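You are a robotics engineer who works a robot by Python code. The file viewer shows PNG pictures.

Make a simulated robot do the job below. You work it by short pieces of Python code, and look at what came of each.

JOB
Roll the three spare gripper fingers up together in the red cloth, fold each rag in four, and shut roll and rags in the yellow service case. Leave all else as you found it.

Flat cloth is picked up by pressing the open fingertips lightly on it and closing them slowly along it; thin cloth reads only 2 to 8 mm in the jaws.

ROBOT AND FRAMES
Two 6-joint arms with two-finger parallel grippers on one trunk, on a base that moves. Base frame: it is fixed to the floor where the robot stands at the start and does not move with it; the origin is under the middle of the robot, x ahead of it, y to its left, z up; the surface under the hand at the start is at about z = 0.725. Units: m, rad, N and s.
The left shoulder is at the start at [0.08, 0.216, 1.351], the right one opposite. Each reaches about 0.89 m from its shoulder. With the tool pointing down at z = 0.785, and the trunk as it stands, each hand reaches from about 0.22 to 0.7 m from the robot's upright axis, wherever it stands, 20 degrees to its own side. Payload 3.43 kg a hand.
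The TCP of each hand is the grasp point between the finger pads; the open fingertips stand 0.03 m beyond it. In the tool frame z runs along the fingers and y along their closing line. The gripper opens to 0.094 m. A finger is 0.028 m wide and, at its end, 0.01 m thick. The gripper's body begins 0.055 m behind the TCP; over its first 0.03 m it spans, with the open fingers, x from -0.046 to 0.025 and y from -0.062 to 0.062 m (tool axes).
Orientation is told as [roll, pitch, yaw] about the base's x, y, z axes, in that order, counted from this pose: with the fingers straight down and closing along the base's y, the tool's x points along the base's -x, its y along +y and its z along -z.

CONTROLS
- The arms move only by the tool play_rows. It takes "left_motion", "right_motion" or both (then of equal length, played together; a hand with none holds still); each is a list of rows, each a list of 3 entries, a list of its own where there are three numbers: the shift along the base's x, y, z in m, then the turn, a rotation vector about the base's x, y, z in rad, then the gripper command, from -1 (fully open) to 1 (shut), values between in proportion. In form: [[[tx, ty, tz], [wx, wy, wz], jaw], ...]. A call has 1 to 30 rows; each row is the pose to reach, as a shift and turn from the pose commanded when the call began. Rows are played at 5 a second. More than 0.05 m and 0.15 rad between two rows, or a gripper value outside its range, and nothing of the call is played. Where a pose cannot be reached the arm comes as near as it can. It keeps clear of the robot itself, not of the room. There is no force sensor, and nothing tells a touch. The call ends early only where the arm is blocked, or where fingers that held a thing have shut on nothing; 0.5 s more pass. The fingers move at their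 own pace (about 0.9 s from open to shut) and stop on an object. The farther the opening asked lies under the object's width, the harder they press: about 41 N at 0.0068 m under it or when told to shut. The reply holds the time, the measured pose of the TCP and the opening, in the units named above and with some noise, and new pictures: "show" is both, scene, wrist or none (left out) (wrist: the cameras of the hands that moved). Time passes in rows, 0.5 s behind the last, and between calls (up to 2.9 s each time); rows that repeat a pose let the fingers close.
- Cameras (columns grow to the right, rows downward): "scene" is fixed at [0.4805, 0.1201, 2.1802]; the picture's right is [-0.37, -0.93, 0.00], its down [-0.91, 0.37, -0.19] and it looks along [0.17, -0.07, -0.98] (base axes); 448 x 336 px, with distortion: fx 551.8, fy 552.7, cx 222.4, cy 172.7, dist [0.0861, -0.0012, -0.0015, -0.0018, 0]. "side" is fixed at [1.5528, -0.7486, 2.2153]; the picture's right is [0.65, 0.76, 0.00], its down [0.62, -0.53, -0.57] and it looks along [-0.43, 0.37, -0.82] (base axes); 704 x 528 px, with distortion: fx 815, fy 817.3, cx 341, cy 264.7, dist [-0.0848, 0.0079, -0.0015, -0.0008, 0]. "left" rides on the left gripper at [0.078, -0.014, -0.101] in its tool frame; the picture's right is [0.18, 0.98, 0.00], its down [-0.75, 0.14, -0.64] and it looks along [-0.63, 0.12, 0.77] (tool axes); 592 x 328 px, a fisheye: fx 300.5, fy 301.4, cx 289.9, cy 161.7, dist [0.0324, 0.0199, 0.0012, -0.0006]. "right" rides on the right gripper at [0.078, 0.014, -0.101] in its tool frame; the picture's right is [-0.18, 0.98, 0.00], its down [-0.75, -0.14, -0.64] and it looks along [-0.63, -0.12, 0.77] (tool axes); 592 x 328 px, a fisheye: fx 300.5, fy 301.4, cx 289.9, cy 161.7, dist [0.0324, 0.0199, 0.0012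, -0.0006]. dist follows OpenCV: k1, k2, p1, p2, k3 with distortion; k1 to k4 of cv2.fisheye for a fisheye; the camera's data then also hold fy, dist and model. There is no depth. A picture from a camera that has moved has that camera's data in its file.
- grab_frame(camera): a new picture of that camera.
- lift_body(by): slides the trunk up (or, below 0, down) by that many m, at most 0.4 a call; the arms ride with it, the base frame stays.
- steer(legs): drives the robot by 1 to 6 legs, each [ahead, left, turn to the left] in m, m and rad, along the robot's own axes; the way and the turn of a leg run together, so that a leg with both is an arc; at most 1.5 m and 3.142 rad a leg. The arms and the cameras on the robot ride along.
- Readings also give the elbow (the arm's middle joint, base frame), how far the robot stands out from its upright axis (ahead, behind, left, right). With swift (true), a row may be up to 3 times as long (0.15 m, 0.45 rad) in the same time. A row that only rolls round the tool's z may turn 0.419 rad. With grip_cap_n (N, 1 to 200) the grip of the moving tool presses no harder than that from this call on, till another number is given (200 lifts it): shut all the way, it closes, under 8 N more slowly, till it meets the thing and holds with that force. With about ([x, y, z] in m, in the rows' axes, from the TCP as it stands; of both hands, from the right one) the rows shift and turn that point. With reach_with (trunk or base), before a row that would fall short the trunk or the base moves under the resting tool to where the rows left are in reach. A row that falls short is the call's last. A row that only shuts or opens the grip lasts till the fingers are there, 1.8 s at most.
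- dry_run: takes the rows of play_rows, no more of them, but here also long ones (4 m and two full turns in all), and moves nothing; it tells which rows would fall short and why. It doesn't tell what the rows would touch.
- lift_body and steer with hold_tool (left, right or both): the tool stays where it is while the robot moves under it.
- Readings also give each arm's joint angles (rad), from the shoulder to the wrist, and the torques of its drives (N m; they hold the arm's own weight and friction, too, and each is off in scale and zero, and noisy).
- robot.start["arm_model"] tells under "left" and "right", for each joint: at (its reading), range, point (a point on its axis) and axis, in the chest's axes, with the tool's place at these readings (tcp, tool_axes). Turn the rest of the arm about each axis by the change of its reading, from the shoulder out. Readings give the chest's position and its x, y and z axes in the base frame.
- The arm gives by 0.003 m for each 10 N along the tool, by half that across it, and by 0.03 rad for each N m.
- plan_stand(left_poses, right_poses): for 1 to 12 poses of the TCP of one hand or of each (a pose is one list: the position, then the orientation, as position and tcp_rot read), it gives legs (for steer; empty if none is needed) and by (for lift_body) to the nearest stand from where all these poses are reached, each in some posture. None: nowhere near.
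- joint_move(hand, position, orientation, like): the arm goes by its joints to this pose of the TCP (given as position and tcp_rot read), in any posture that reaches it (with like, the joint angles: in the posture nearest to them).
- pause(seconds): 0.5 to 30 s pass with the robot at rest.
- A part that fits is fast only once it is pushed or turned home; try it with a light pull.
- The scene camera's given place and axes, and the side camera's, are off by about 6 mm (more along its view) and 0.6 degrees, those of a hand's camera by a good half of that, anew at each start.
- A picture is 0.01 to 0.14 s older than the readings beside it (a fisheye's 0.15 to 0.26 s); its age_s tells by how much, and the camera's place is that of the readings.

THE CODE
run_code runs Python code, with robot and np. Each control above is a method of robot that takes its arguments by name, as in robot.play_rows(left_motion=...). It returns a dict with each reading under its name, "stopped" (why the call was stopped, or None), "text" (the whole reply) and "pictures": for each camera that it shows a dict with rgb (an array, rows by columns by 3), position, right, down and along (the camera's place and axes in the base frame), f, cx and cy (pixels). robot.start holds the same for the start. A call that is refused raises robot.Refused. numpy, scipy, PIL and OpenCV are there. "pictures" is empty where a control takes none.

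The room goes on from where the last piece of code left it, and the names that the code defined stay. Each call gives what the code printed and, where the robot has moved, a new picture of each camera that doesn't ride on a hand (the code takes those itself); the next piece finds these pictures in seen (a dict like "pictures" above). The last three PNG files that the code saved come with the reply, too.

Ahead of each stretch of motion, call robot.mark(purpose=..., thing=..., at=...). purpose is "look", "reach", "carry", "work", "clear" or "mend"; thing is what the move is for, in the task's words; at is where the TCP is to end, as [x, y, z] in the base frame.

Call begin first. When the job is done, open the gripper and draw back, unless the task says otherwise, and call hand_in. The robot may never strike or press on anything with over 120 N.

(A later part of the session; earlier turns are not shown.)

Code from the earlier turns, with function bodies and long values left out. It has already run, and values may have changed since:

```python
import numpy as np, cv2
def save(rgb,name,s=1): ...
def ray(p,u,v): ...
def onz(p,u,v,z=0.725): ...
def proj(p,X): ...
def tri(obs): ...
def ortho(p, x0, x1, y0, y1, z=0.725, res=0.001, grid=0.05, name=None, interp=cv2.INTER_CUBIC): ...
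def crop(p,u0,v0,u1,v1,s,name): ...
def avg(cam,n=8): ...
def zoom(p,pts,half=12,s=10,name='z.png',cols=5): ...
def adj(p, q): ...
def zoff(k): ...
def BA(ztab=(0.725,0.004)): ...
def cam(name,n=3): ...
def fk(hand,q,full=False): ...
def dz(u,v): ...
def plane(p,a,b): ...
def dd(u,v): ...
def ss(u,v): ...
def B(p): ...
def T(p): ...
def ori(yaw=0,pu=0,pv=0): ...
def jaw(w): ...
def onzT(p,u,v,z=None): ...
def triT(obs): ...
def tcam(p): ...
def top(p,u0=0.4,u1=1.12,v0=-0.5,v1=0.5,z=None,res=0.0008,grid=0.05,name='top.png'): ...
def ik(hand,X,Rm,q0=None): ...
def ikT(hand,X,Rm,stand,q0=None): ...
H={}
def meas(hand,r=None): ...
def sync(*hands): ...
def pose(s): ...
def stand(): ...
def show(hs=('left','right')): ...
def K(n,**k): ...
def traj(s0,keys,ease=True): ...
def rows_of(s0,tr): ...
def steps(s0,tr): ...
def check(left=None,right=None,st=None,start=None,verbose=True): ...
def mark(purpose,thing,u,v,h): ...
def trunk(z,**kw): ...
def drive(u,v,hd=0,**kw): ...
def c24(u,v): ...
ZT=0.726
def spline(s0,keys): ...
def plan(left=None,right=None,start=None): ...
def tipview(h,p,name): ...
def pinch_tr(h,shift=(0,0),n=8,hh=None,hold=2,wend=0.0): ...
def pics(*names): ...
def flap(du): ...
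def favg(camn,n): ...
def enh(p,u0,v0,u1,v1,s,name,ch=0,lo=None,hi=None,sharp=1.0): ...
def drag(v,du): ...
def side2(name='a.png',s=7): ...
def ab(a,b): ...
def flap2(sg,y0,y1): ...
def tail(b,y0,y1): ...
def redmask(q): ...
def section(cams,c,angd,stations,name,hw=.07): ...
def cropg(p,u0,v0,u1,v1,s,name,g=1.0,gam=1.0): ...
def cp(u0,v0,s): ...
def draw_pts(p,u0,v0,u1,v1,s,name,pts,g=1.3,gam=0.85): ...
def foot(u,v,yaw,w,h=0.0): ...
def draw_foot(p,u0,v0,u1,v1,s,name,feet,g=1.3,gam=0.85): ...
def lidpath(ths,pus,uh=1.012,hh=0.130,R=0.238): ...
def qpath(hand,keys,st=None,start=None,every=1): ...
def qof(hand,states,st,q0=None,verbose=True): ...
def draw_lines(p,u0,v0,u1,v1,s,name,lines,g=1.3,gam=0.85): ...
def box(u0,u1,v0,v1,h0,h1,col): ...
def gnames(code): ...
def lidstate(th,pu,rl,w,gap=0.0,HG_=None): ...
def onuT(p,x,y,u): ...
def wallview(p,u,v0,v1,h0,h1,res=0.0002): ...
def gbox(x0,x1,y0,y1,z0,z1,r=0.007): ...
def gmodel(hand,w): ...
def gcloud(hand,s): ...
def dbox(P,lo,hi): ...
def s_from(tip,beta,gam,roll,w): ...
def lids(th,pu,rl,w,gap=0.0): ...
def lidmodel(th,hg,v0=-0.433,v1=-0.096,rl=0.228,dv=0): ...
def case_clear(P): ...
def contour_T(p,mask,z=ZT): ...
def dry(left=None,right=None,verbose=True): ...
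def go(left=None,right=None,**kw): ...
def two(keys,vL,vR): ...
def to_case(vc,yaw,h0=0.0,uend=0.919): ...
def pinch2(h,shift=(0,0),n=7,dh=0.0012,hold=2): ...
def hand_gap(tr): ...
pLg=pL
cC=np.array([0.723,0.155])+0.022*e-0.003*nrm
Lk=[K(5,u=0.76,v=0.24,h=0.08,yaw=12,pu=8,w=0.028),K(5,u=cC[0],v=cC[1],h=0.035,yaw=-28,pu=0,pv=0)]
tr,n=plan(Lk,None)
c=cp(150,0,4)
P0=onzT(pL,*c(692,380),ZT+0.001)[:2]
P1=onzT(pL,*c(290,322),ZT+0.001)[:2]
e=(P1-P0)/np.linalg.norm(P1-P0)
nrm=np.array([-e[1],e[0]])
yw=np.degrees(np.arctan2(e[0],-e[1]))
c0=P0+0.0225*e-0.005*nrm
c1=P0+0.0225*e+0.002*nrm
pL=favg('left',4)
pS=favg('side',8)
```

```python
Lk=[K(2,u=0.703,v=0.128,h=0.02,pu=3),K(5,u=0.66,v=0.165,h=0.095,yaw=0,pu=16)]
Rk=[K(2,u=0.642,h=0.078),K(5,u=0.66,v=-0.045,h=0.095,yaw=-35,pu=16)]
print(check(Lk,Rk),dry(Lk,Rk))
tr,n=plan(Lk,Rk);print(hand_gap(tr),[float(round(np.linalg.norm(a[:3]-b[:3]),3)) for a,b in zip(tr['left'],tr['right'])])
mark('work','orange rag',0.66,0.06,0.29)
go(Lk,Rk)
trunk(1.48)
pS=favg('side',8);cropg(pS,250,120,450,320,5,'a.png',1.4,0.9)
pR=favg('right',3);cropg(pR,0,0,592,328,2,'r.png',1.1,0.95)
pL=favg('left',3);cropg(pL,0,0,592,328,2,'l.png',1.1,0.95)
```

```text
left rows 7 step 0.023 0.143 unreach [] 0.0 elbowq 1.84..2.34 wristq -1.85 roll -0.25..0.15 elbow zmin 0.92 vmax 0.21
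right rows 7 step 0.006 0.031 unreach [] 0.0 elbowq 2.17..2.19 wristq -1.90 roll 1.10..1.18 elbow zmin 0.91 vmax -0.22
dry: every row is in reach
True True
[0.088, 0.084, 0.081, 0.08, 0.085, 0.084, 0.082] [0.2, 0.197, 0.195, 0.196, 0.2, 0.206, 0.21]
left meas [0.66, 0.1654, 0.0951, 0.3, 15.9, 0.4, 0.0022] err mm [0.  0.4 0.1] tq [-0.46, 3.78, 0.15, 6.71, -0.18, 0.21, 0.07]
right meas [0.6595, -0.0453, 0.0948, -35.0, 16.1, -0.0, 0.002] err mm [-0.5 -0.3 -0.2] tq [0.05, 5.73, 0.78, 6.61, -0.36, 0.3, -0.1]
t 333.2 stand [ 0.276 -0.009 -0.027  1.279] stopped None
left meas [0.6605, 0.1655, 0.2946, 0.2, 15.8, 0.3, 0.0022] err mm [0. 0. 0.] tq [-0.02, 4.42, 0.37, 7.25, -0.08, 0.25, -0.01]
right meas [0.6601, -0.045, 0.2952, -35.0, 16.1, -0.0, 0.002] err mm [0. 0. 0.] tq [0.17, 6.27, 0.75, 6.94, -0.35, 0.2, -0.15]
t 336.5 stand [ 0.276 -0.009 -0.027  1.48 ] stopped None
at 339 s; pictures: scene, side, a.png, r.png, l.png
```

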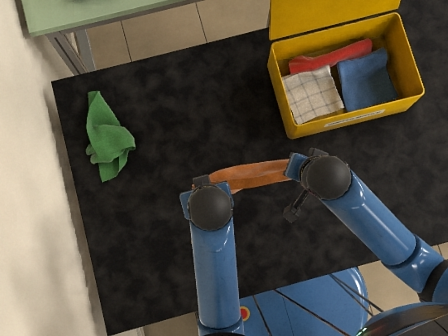

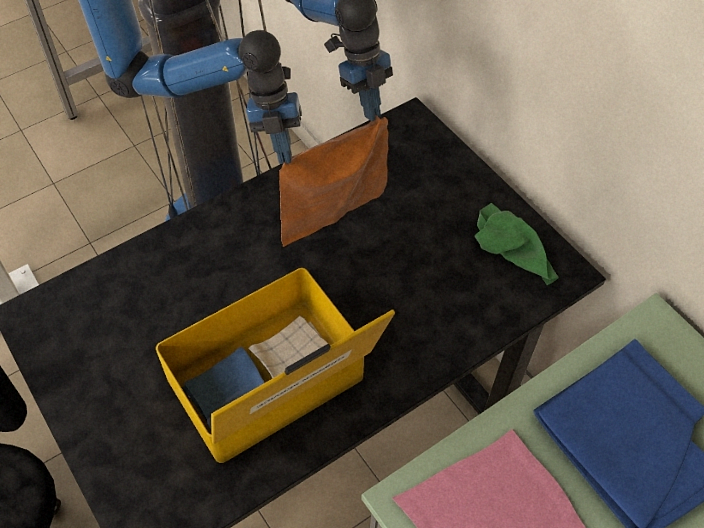

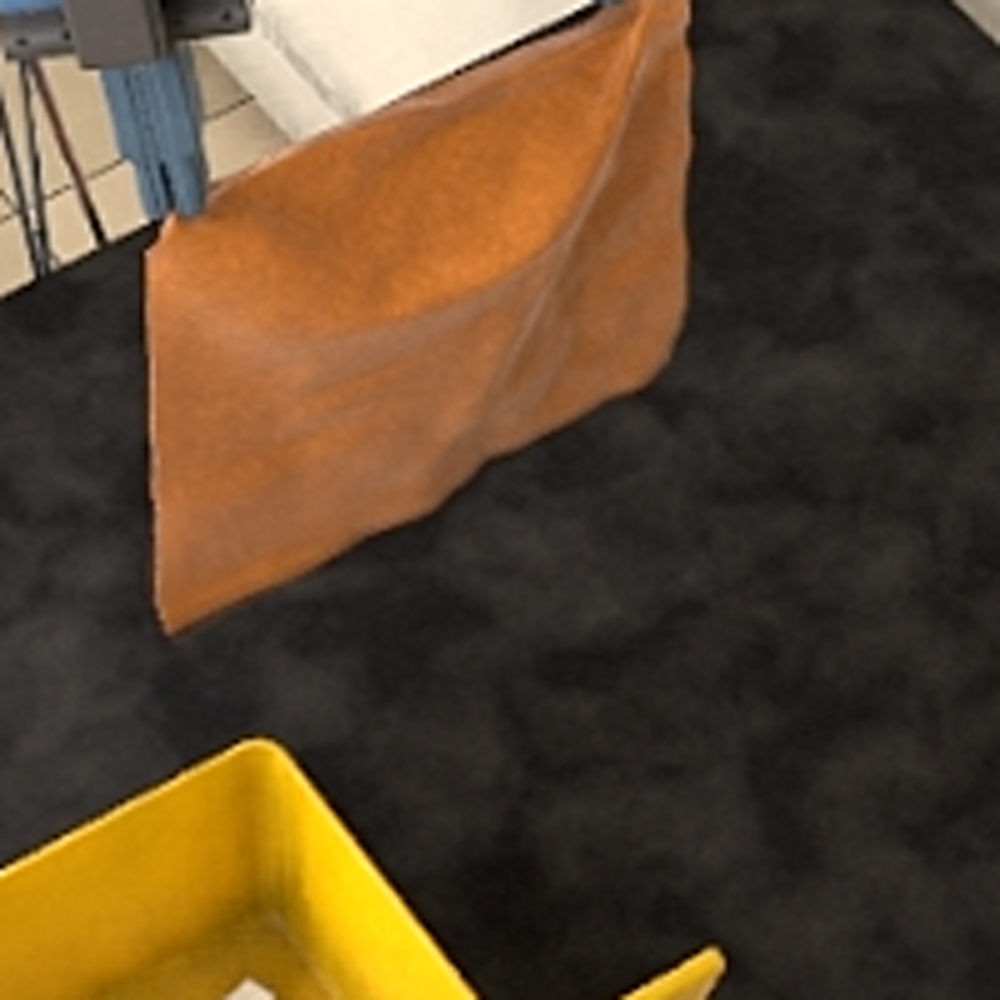

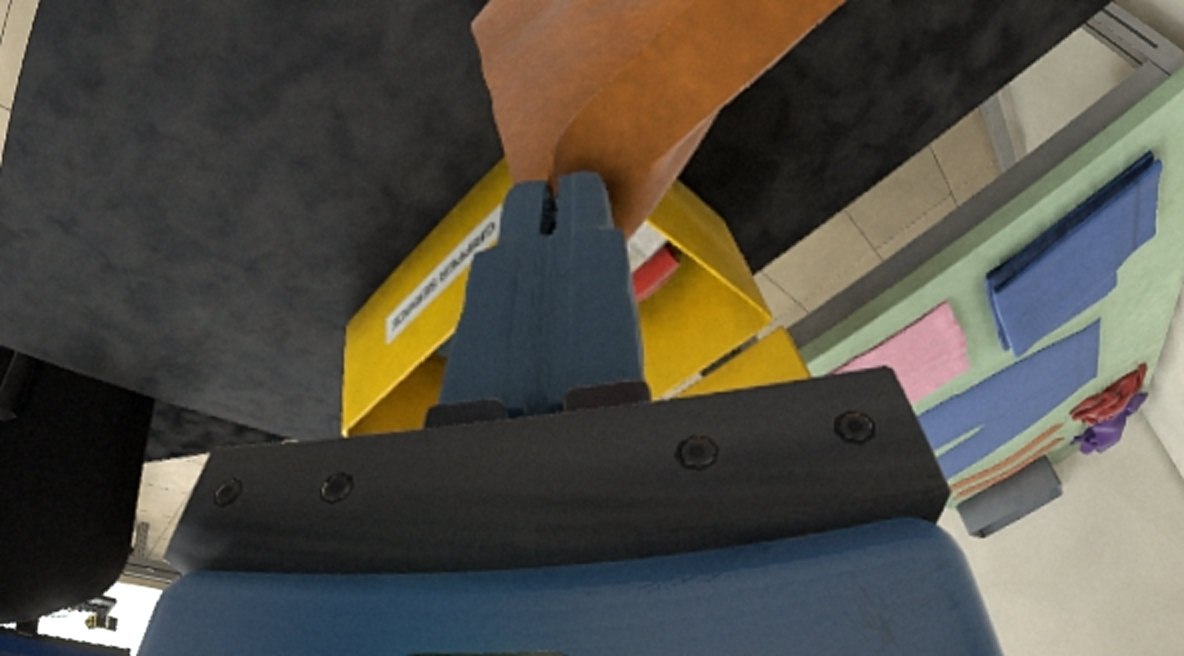

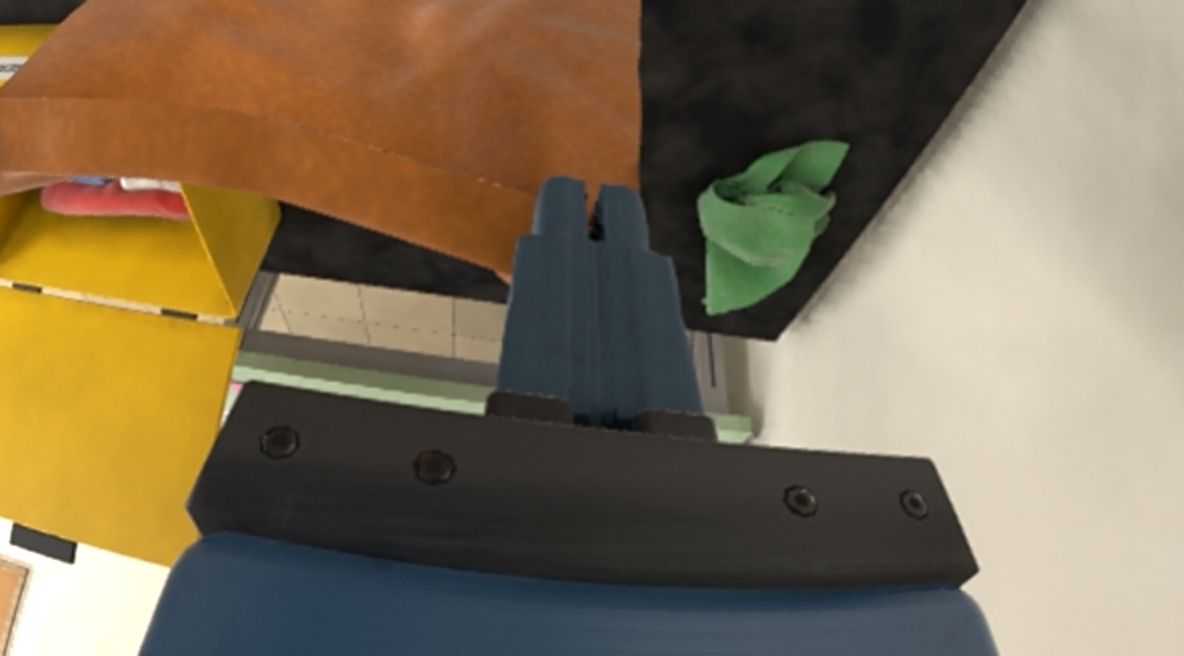

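```python
cropg(pS,270,105,400,255,7,'a.png',1.4,0.9)
def onu(p,x,y,u):
    a=onzT(p,x,y,ZT);b=onzT(p,x,y,ZT+0.3);t=(u-a[0])/(b[0]-a[0]);X=a+(b-a)*t;return X-[0,0,ZT]
c=cp(250,120,5)
for xy in [(170,635),(440,508),(650,382),(686,320)]: print([np.round(onu(pS,*c(*xy),u),3) for u in (0.645,0.66,0.675)])
print(triT([(pS,*c(170,635)),(pR,472/2-.25,24/2-.25)]))
keys=[(3,dict(u=0.585,h=0.288,pu=17,L=dict(v=0.168))),(2,dict(u=0.59,h=0.268,pu=17,L=dict(v=0.168)))]
Lk,Rk=two(keys,0.168,-0.047)
print(check(Lk,Rk),dry(Lk,Rk))
```

```text
[array([ 0.645, -0.06 ,  0.006]), array([ 0.66 , -0.068,  0.028]), array([ 0.675, -0.075,  0.051])]
[array([ 0.645,  0.088, -0.007]), array([0.66 , 0.078, 0.016]), array([0.675, 0.068, 0.038])]
[array([0.645, 0.208, 0.003]), array([0.66 , 0.196, 0.025]), array([0.675, 0.184, 0.048])]
[array([0.645, 0.227, 0.035]), array([0.66 , 0.215, 0.057]), array([0.675, 0.203, 0.079])]
(array([ 0.68102615, -0.08145248,  0.78875092]), [0.0026, 0.0026])
left rows 5 step 0.033 0.009 unreach [] 0.0 elbowq 2.39..2.48 wristq -1.79 roll 0.17..0.22 elbow zmin 1.13 vmax 0.24
right rows 5 step 0.033 0.007 unreach [] 0.0 elbowq 2.24..2.32 wristq -1.87 roll 1.23..1.36 elbow zmin 1.12 vmax -0.23
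dry: every row is in reach
True True
at 339 s; pictures: scene, side, a.png
```

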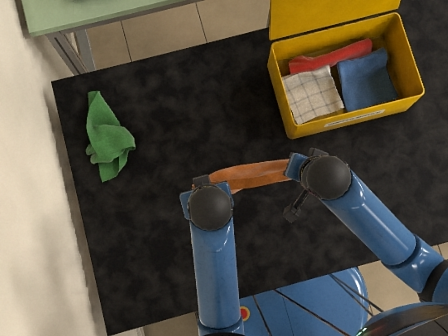

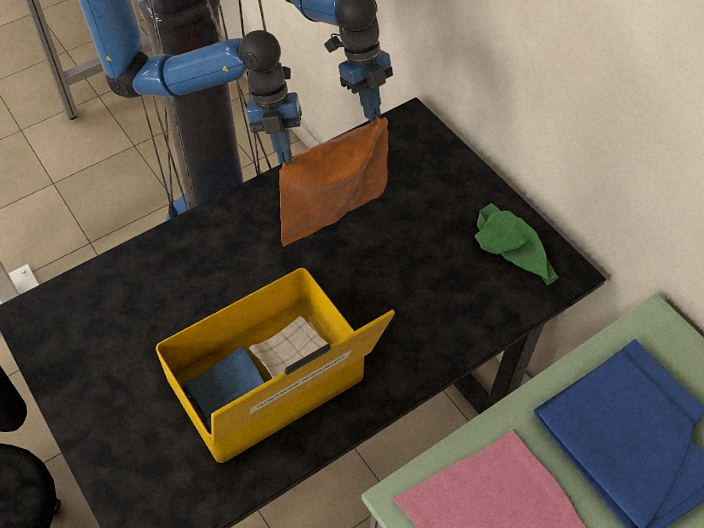

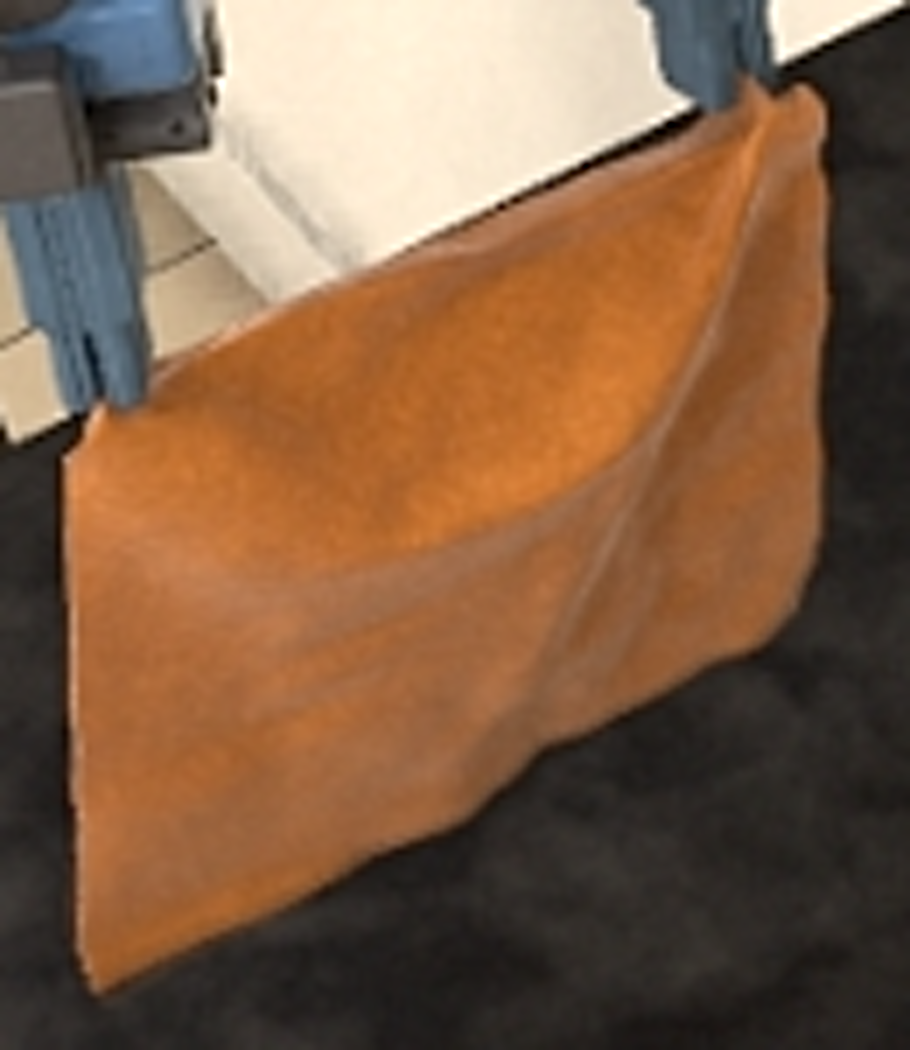

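```python
keys=[(4,dict(u=0.572,h=0.29,pu=17)),(1,dict(u=0.58,h=0.278,pu=17)),(2,dict(u=0.61,h=0.252,pu=16)),(3,dict(u=0.675,h=0.195,pu=13)),(3,dict(u=0.74,h=0.135,pu=10))]
Lk,Rk=two(keys,0.168,-0.047)
print(check(Lk,Rk),dry(Lk,Rk))
tr,n=plan(Lk,Rk);print(min(hand_gap(tr)),min(case_clear(np.vstack(gcloud('right',s))) for s in tr['right']))
mark('work','orange rag',0.74,0.06,0.135)
go(Lk,Rk)
pS=favg('side',8);cropg(pS,250,150,450,320,5,'a.png',1.4,0.9)
pC=favg('scene',10);top(pC,0.5,0.85,-0.15,0.3,z=ZT+0.001,res=0.00045,grid=0.025,name='top.png')
```

```text
left rows 13 step 0.034 0.020 unreach [] 0.0 elbowq 1.64..2.51 wristq -1.80 roll 0.12..0.24 elbow zmin 1.12 vmax 0.25
right rows 13 step 0.034 0.020 unreach [] 0.0 elbowq 1.50..2.35 wristq -1.88 roll 1.09..1.40 elbow zmin 1.12 vmax -0.19
dry: every row is in reach
True True
0.083 0.053548286074671124
left meas [0.7398, 0.1676, 0.1359, -0.1, 9.8, 0.1, 0.0022] err mm [-0.2 -0.4  0.9] tq [-0.08, 7.87, -0.01, 7.39, -0.04, 0.18, 0.04]
right meas [0.7413, -0.0465, 0.1354, -35.4, 10.1, 0.2, 0.002] err mm [1.3 0.5 0.4] tq [0.02, 9.37, 0.72, 6.82, -0.28, 0.13, -0.08]
t 342.7 stand [ 0.276 -0.009 -0.027  1.48 ] stopped None
at 343 s; pictures: scene, side, a.png, top.png
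```

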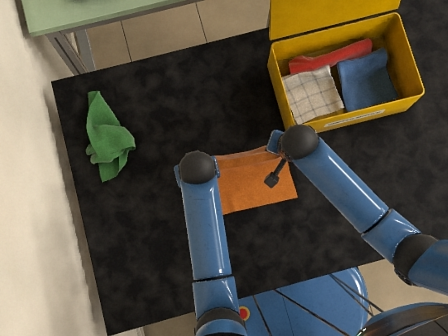

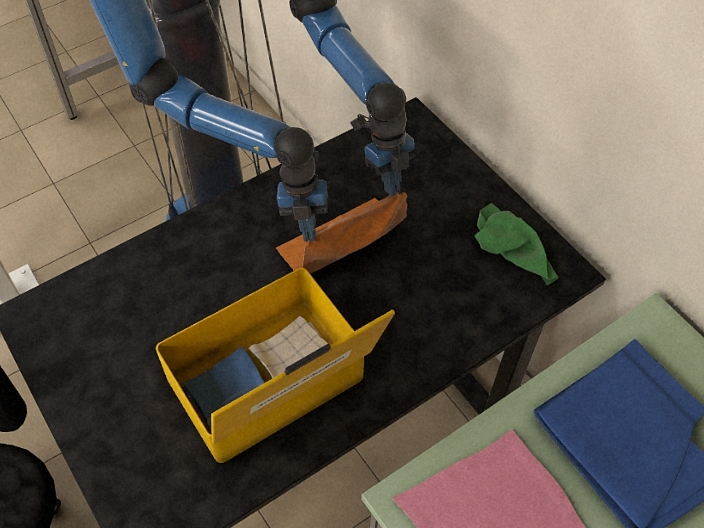

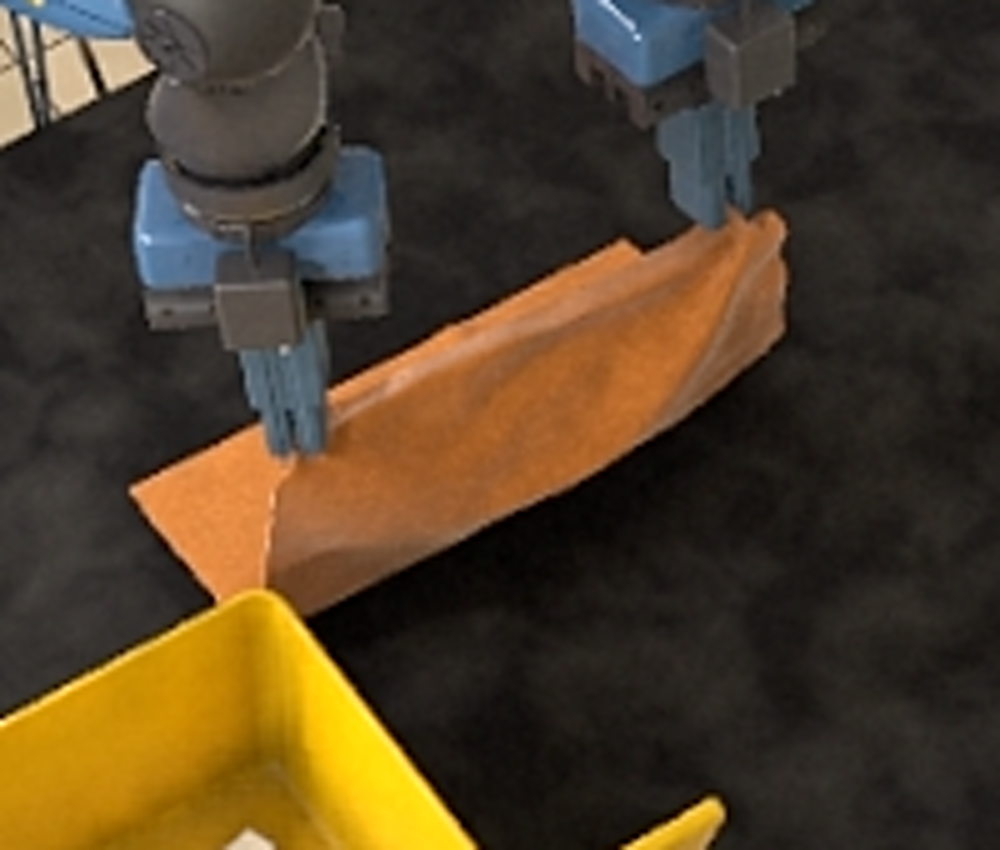

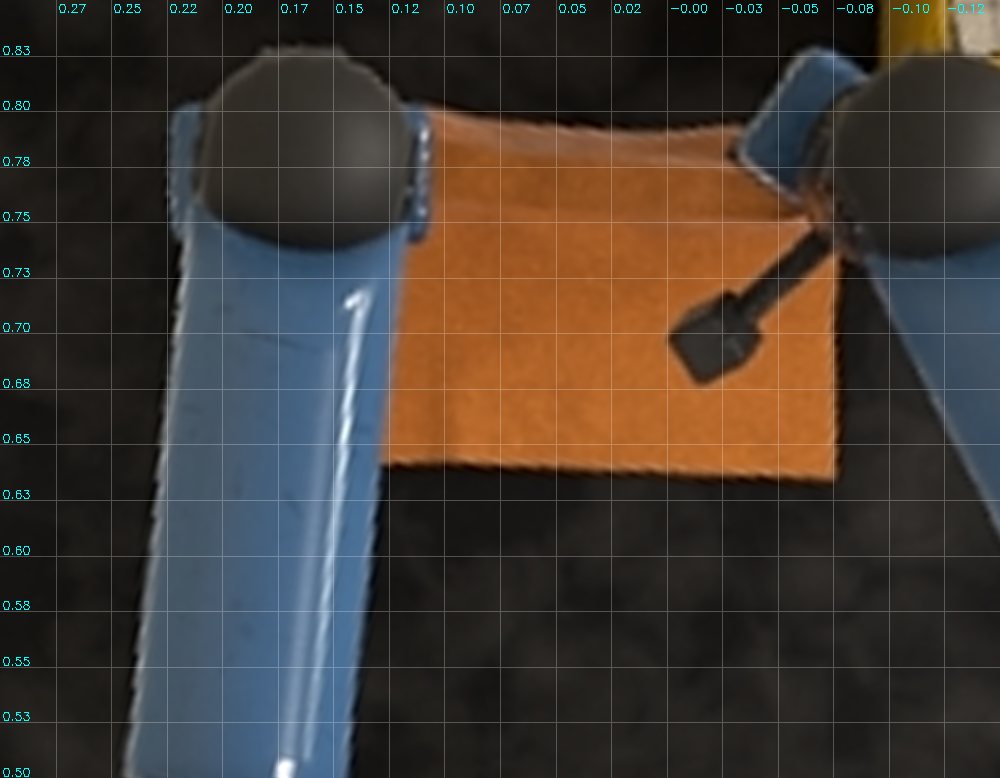

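```python
c=cp(250,150,5)
A0=onzT(pS,*c(130,490),ZT+0.001);B0=onzT(pS,*c(625,238),ZT+0.001);print(A0,B0)
keys=[(1,dict(u=0.746,h=0.118,pu=9)),(2,dict(u=0.725,h=0.094,pu=7)),(2,dict(u=0.692,h=0.06,pu=5)),(2,dict(u=0.666,h=0.028,pu=3,L=dict(u=0.664)))]
Lk,Rk=two(keys,0.169,-0.048)
print(check(Lk,Rk),dry(Lk,Rk))
mark('work','orange rag',0.666,0.06,0.028)
go(Lk,Rk)
pS=favg('side',8);cropg(pS,250,170,450,320,5,'a.png',1.4,0.9)
pR=favg('right',3);cropg(pR,0,0,592,328,2,'r.png',1.1,0.95)
pL=favg('left',3);cropg(pL,0,0,592,328,2,'l.png',1.1,0.95)
```

```text
[ 0.63405193 -0.07448433  0.727     ] [0.64030002 0.19696765 0.727     ]
left rows 7 step 0.024 0.020 unreach [] 0.0 elbowq 1.36..1.55 wristq -1.40 roll 0.11..0.14 elbow zmin 1.12 vmax 0.21
right rows 7 step 0.024 0.020 unreach [] 0.0 elbowq 1.21..1.42 wristq -1.39 roll 1.08..1.16 elbow zmin 1.12 vmax -0.19
dry: every row is in reach
True True
left meas [0.6637, 0.169, 0.0291, 0.1, 3.1, 0.2, 0.0022] err mm [-0.3 -0.   1.1] tq [0.0, 6.15, 0.03, 6.5, -0.05, 0.03, 0.04]
right meas [0.6661, -0.0478, 0.0285, -35.4, 3.1, -0.1, 0.002] err mm [0.1 0.2 0.5] tq [-0.23, 7.26, 0.81, 6.06, -0.31, 0.06, -0.06]
t 345.4 stand [ 0.276 -0.009 -0.027  1.48 ] stopped None
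at 345 s; pictures: scene, side, a.png, r.png, l.png
```

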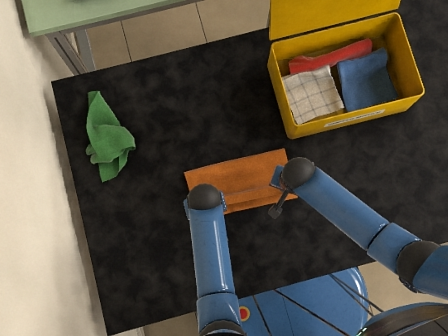

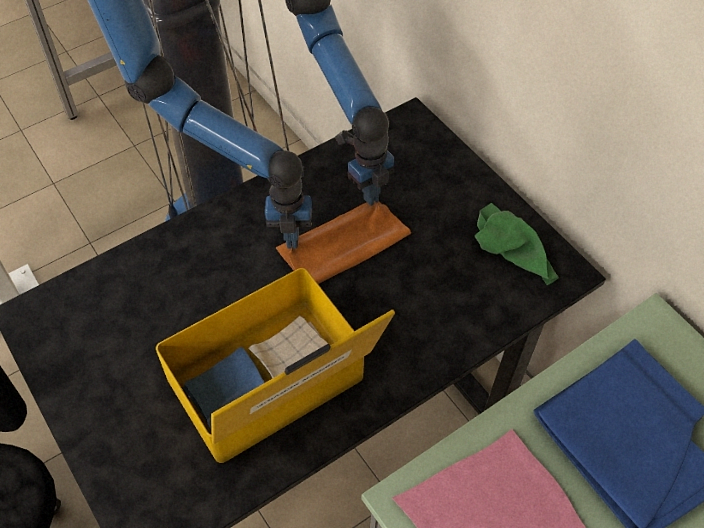

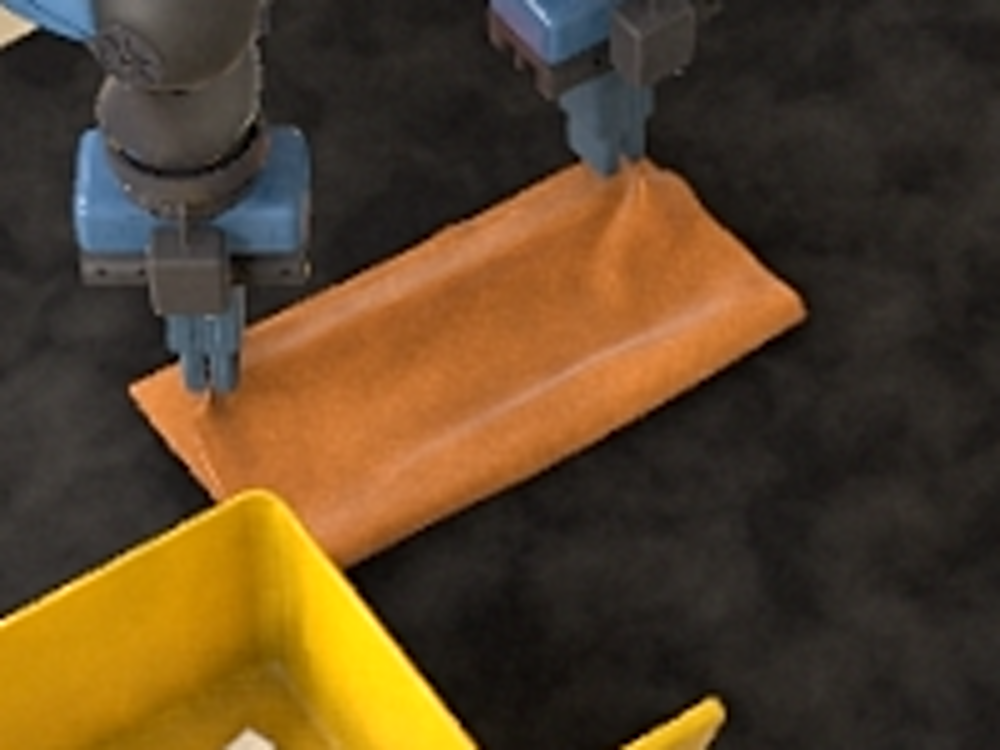

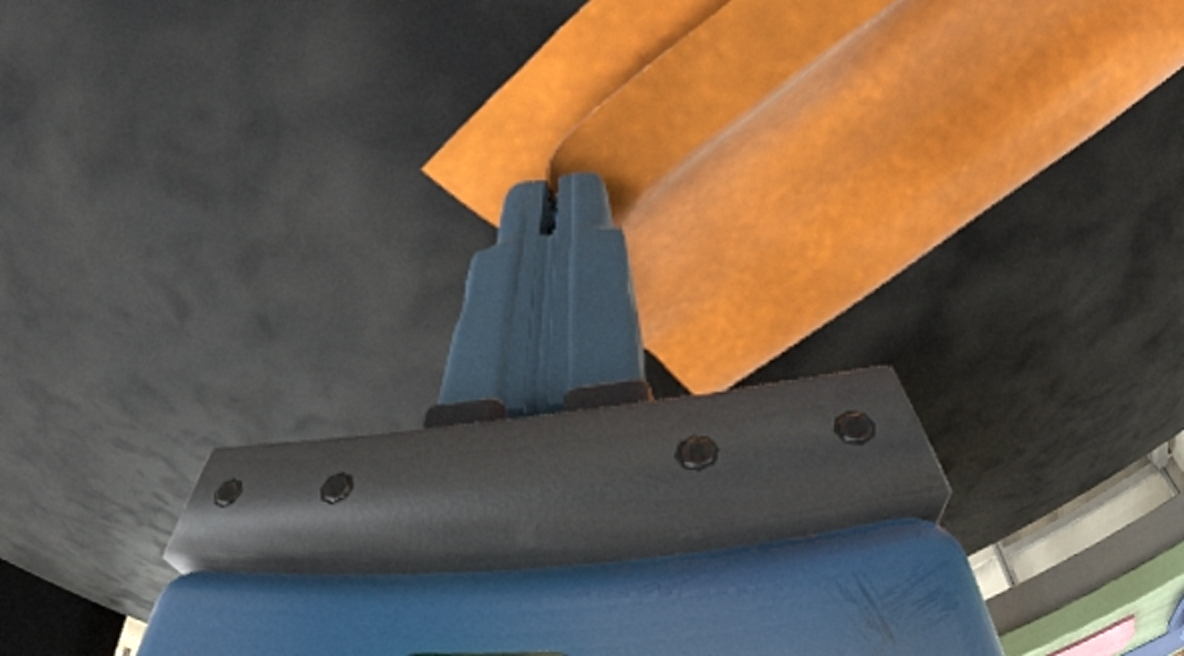

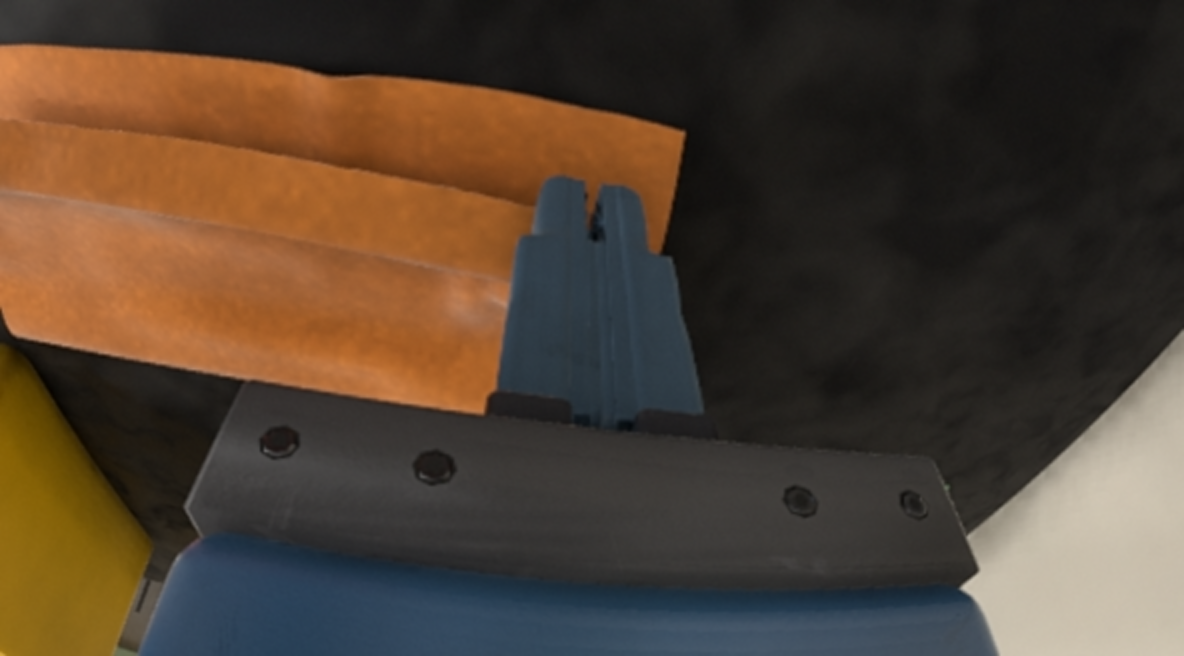

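```python
print('A',onzT(pR,422/2-.25,169/2-.25,ZT+0.001),'B',onzT(pL,686/2-.25,131/2-.25,ZT+0.001))
print('fold ends',onzT(pR,700/2-.25,398/2-.25,ZT+0.006),onzT(pS,*cp(250,170,5)(805,312),ZT+0.006))
print('upper hem L',[np.round(onzT(pL,x/2-.25,y/2-.25,ZT+0.026),4) for x,y in [(530,205),(250,148),(10,120)]])
print('upper hem R',[np.round(onzT(pR,x/2-.25,y/2-.25,ZT+0.026),4) for x,y in [(556,150),(640,72),(725,3)]])
pC=favg('scene',10);top(pC,0.55,0.85,-0.15,0.3,z=ZT+0.003,res=0.00045,grid=0.025,name='top.png')
```

```text
A [ 0.63465723 -0.07541024  0.727     ] B [0.64599631 0.19561302 0.727     ]
fold ends [ 0.77479161 -0.08255471  0.732     ] [0.77382905 0.20224465 0.732     ]
upper hem L [array([0.664 , 0.1546, 0.752 ]), array([0.657 , 0.0775, 0.752 ]), array([ 0.6527, -0.0096,  0.752 ])]
upper hem R [array([ 0.6525, -0.0353,  0.752 ]), array([ 0.6528, -0.0071,  0.752 ]), array([0.6542, 0.0182, 0.752 ])]
at 345 s; pictures: top.png
```

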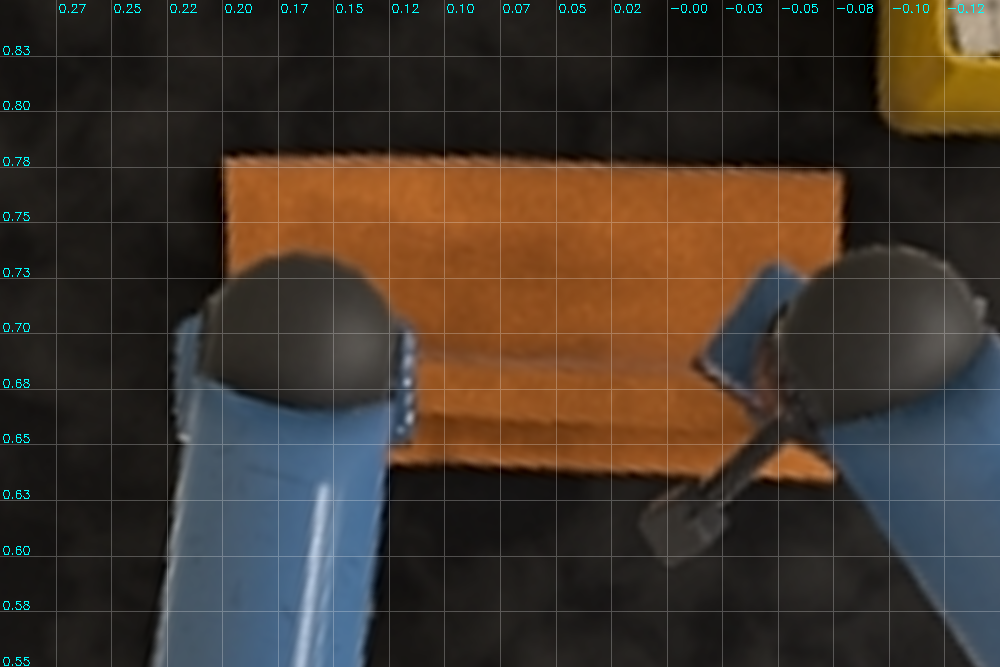

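```python
Lk=[K(2,u=0.648,v=0.168,h=0.009,pu=1),K(1,u=0.646,h=0.003,pu=0),K(3,v=0.168+0.011,w=0.026)]
Rk=[K(2,u=0.650,v=-0.049,h=0.009,pu=1),K(1,u=0.648,h=0.0035,pu=0),K(3,u=0.648-0.005,v=-0.049-0.007,w=0.021)]
print(check(Lk,Rk),dry(Lk,Rk))
mark('work','orange rag',0.646,0.06,0.003)
go(Lk,Rk)
pS=favg('side',8);cropg(pS,250,170,450,320,5,'a.png',1.4,0.9)
pR=favg('right',3);cropg(pR,0,0,592,328,2,'r.png',1.1,0.95)
pL=favg('left',3);cropg(pL,0,0,592,328,2,'l.png',1.1,0.95)
```

```text
left rows 6 step 0.012 0.019 unreach [] 0.0 elbowq 1.26..1.33 wristq -1.21 roll 0.10..0.14 elbow zmin 1.12 vmax 0.21
right rows 6 step 0.012 0.019 unreach [] 0.0 elbowq 1.10..1.18 wristq -1.20 roll 1.14..1.16 elbow zmin 1.12 vmax -0.19
dry: every row is in reach
True True
left meas [0.646, 0.1788, 0.0034, -0.1, -0.1, 0.2, 0.0262] err mm [ 0.  -0.2  0.4] tq [-0.54, 6.51, -0.15, 5.88, -0.09, -0.08, 0.04]
right meas [0.6429, -0.056, 0.0039, -35.3, -0.1, 0.1, 0.021] err mm [-0.1  0.   0.4] tq [-0.11, 7.86, 0.73, 5.7, -0.18, -0.08, -0.07]
t 347.1 stand [ 0.276 -0.009 -0.027  1.48 ] stopped None
at 347 s; pictures: scene, side, a.png, r.png, l.png
```

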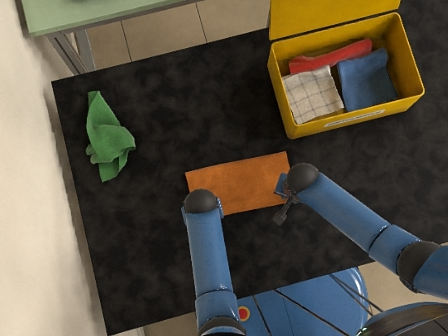

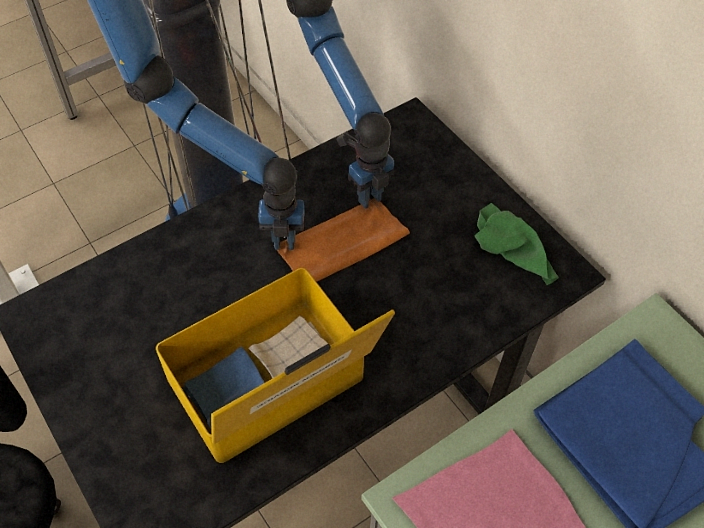

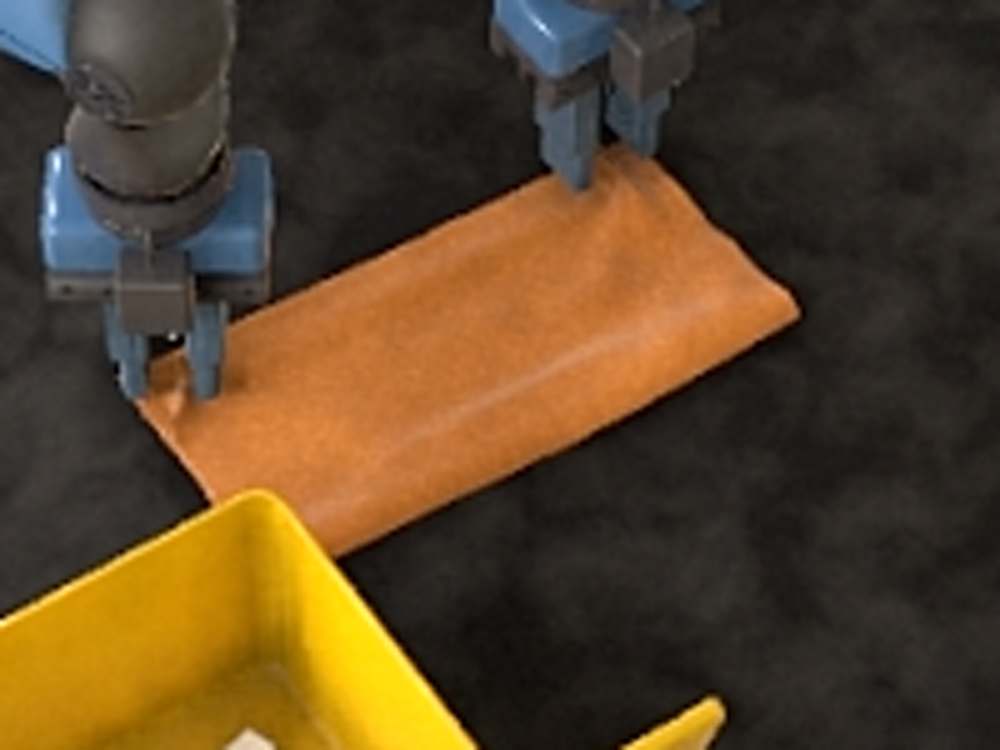

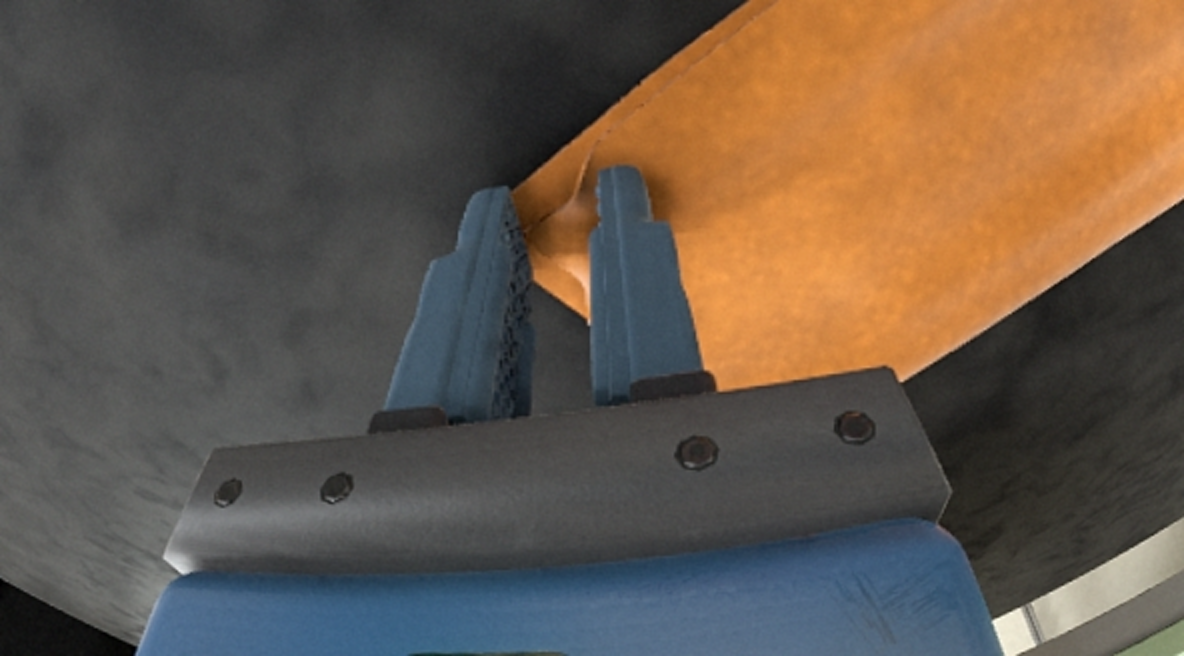

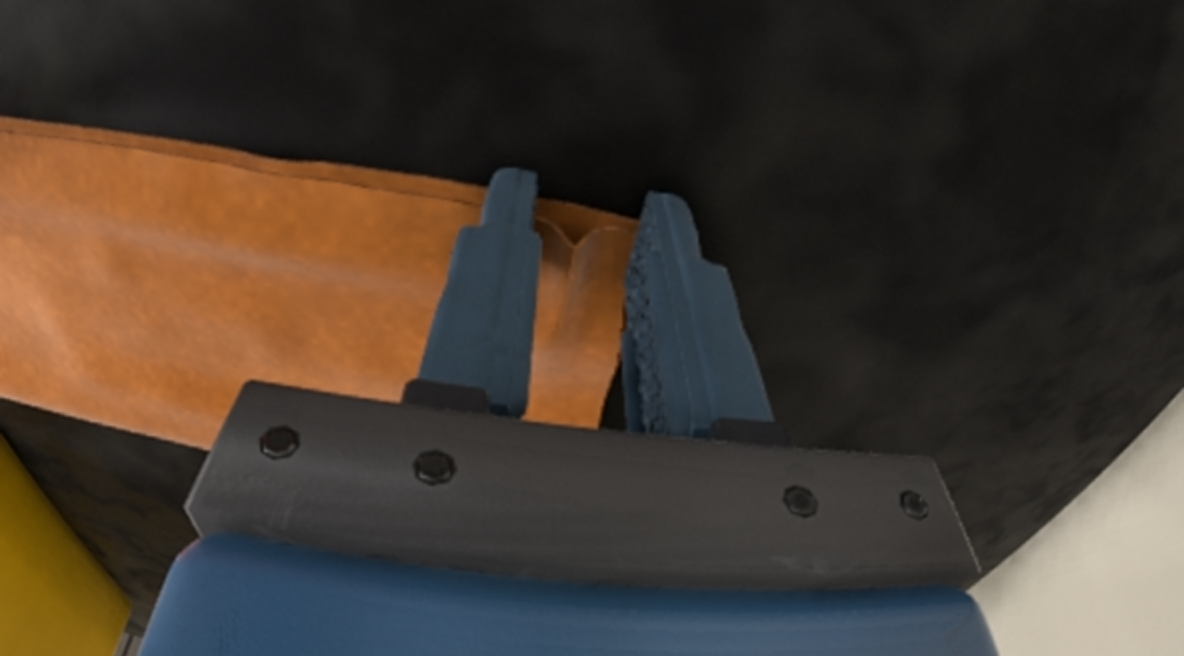

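```python
pS=favg('side',16);pC=favg('scene',16)
cropg(pS,465,195,570,295,10,'a.png',1.5,0.9)
cropg(pC,70,82,150,190,10,'b.png',1.2,1.0)
cropg(pLg,150,35,395,200,5,'l.png',1.3,0.95)
```

```text
at 347 s; pictures: a.png, b.png, l.png
```

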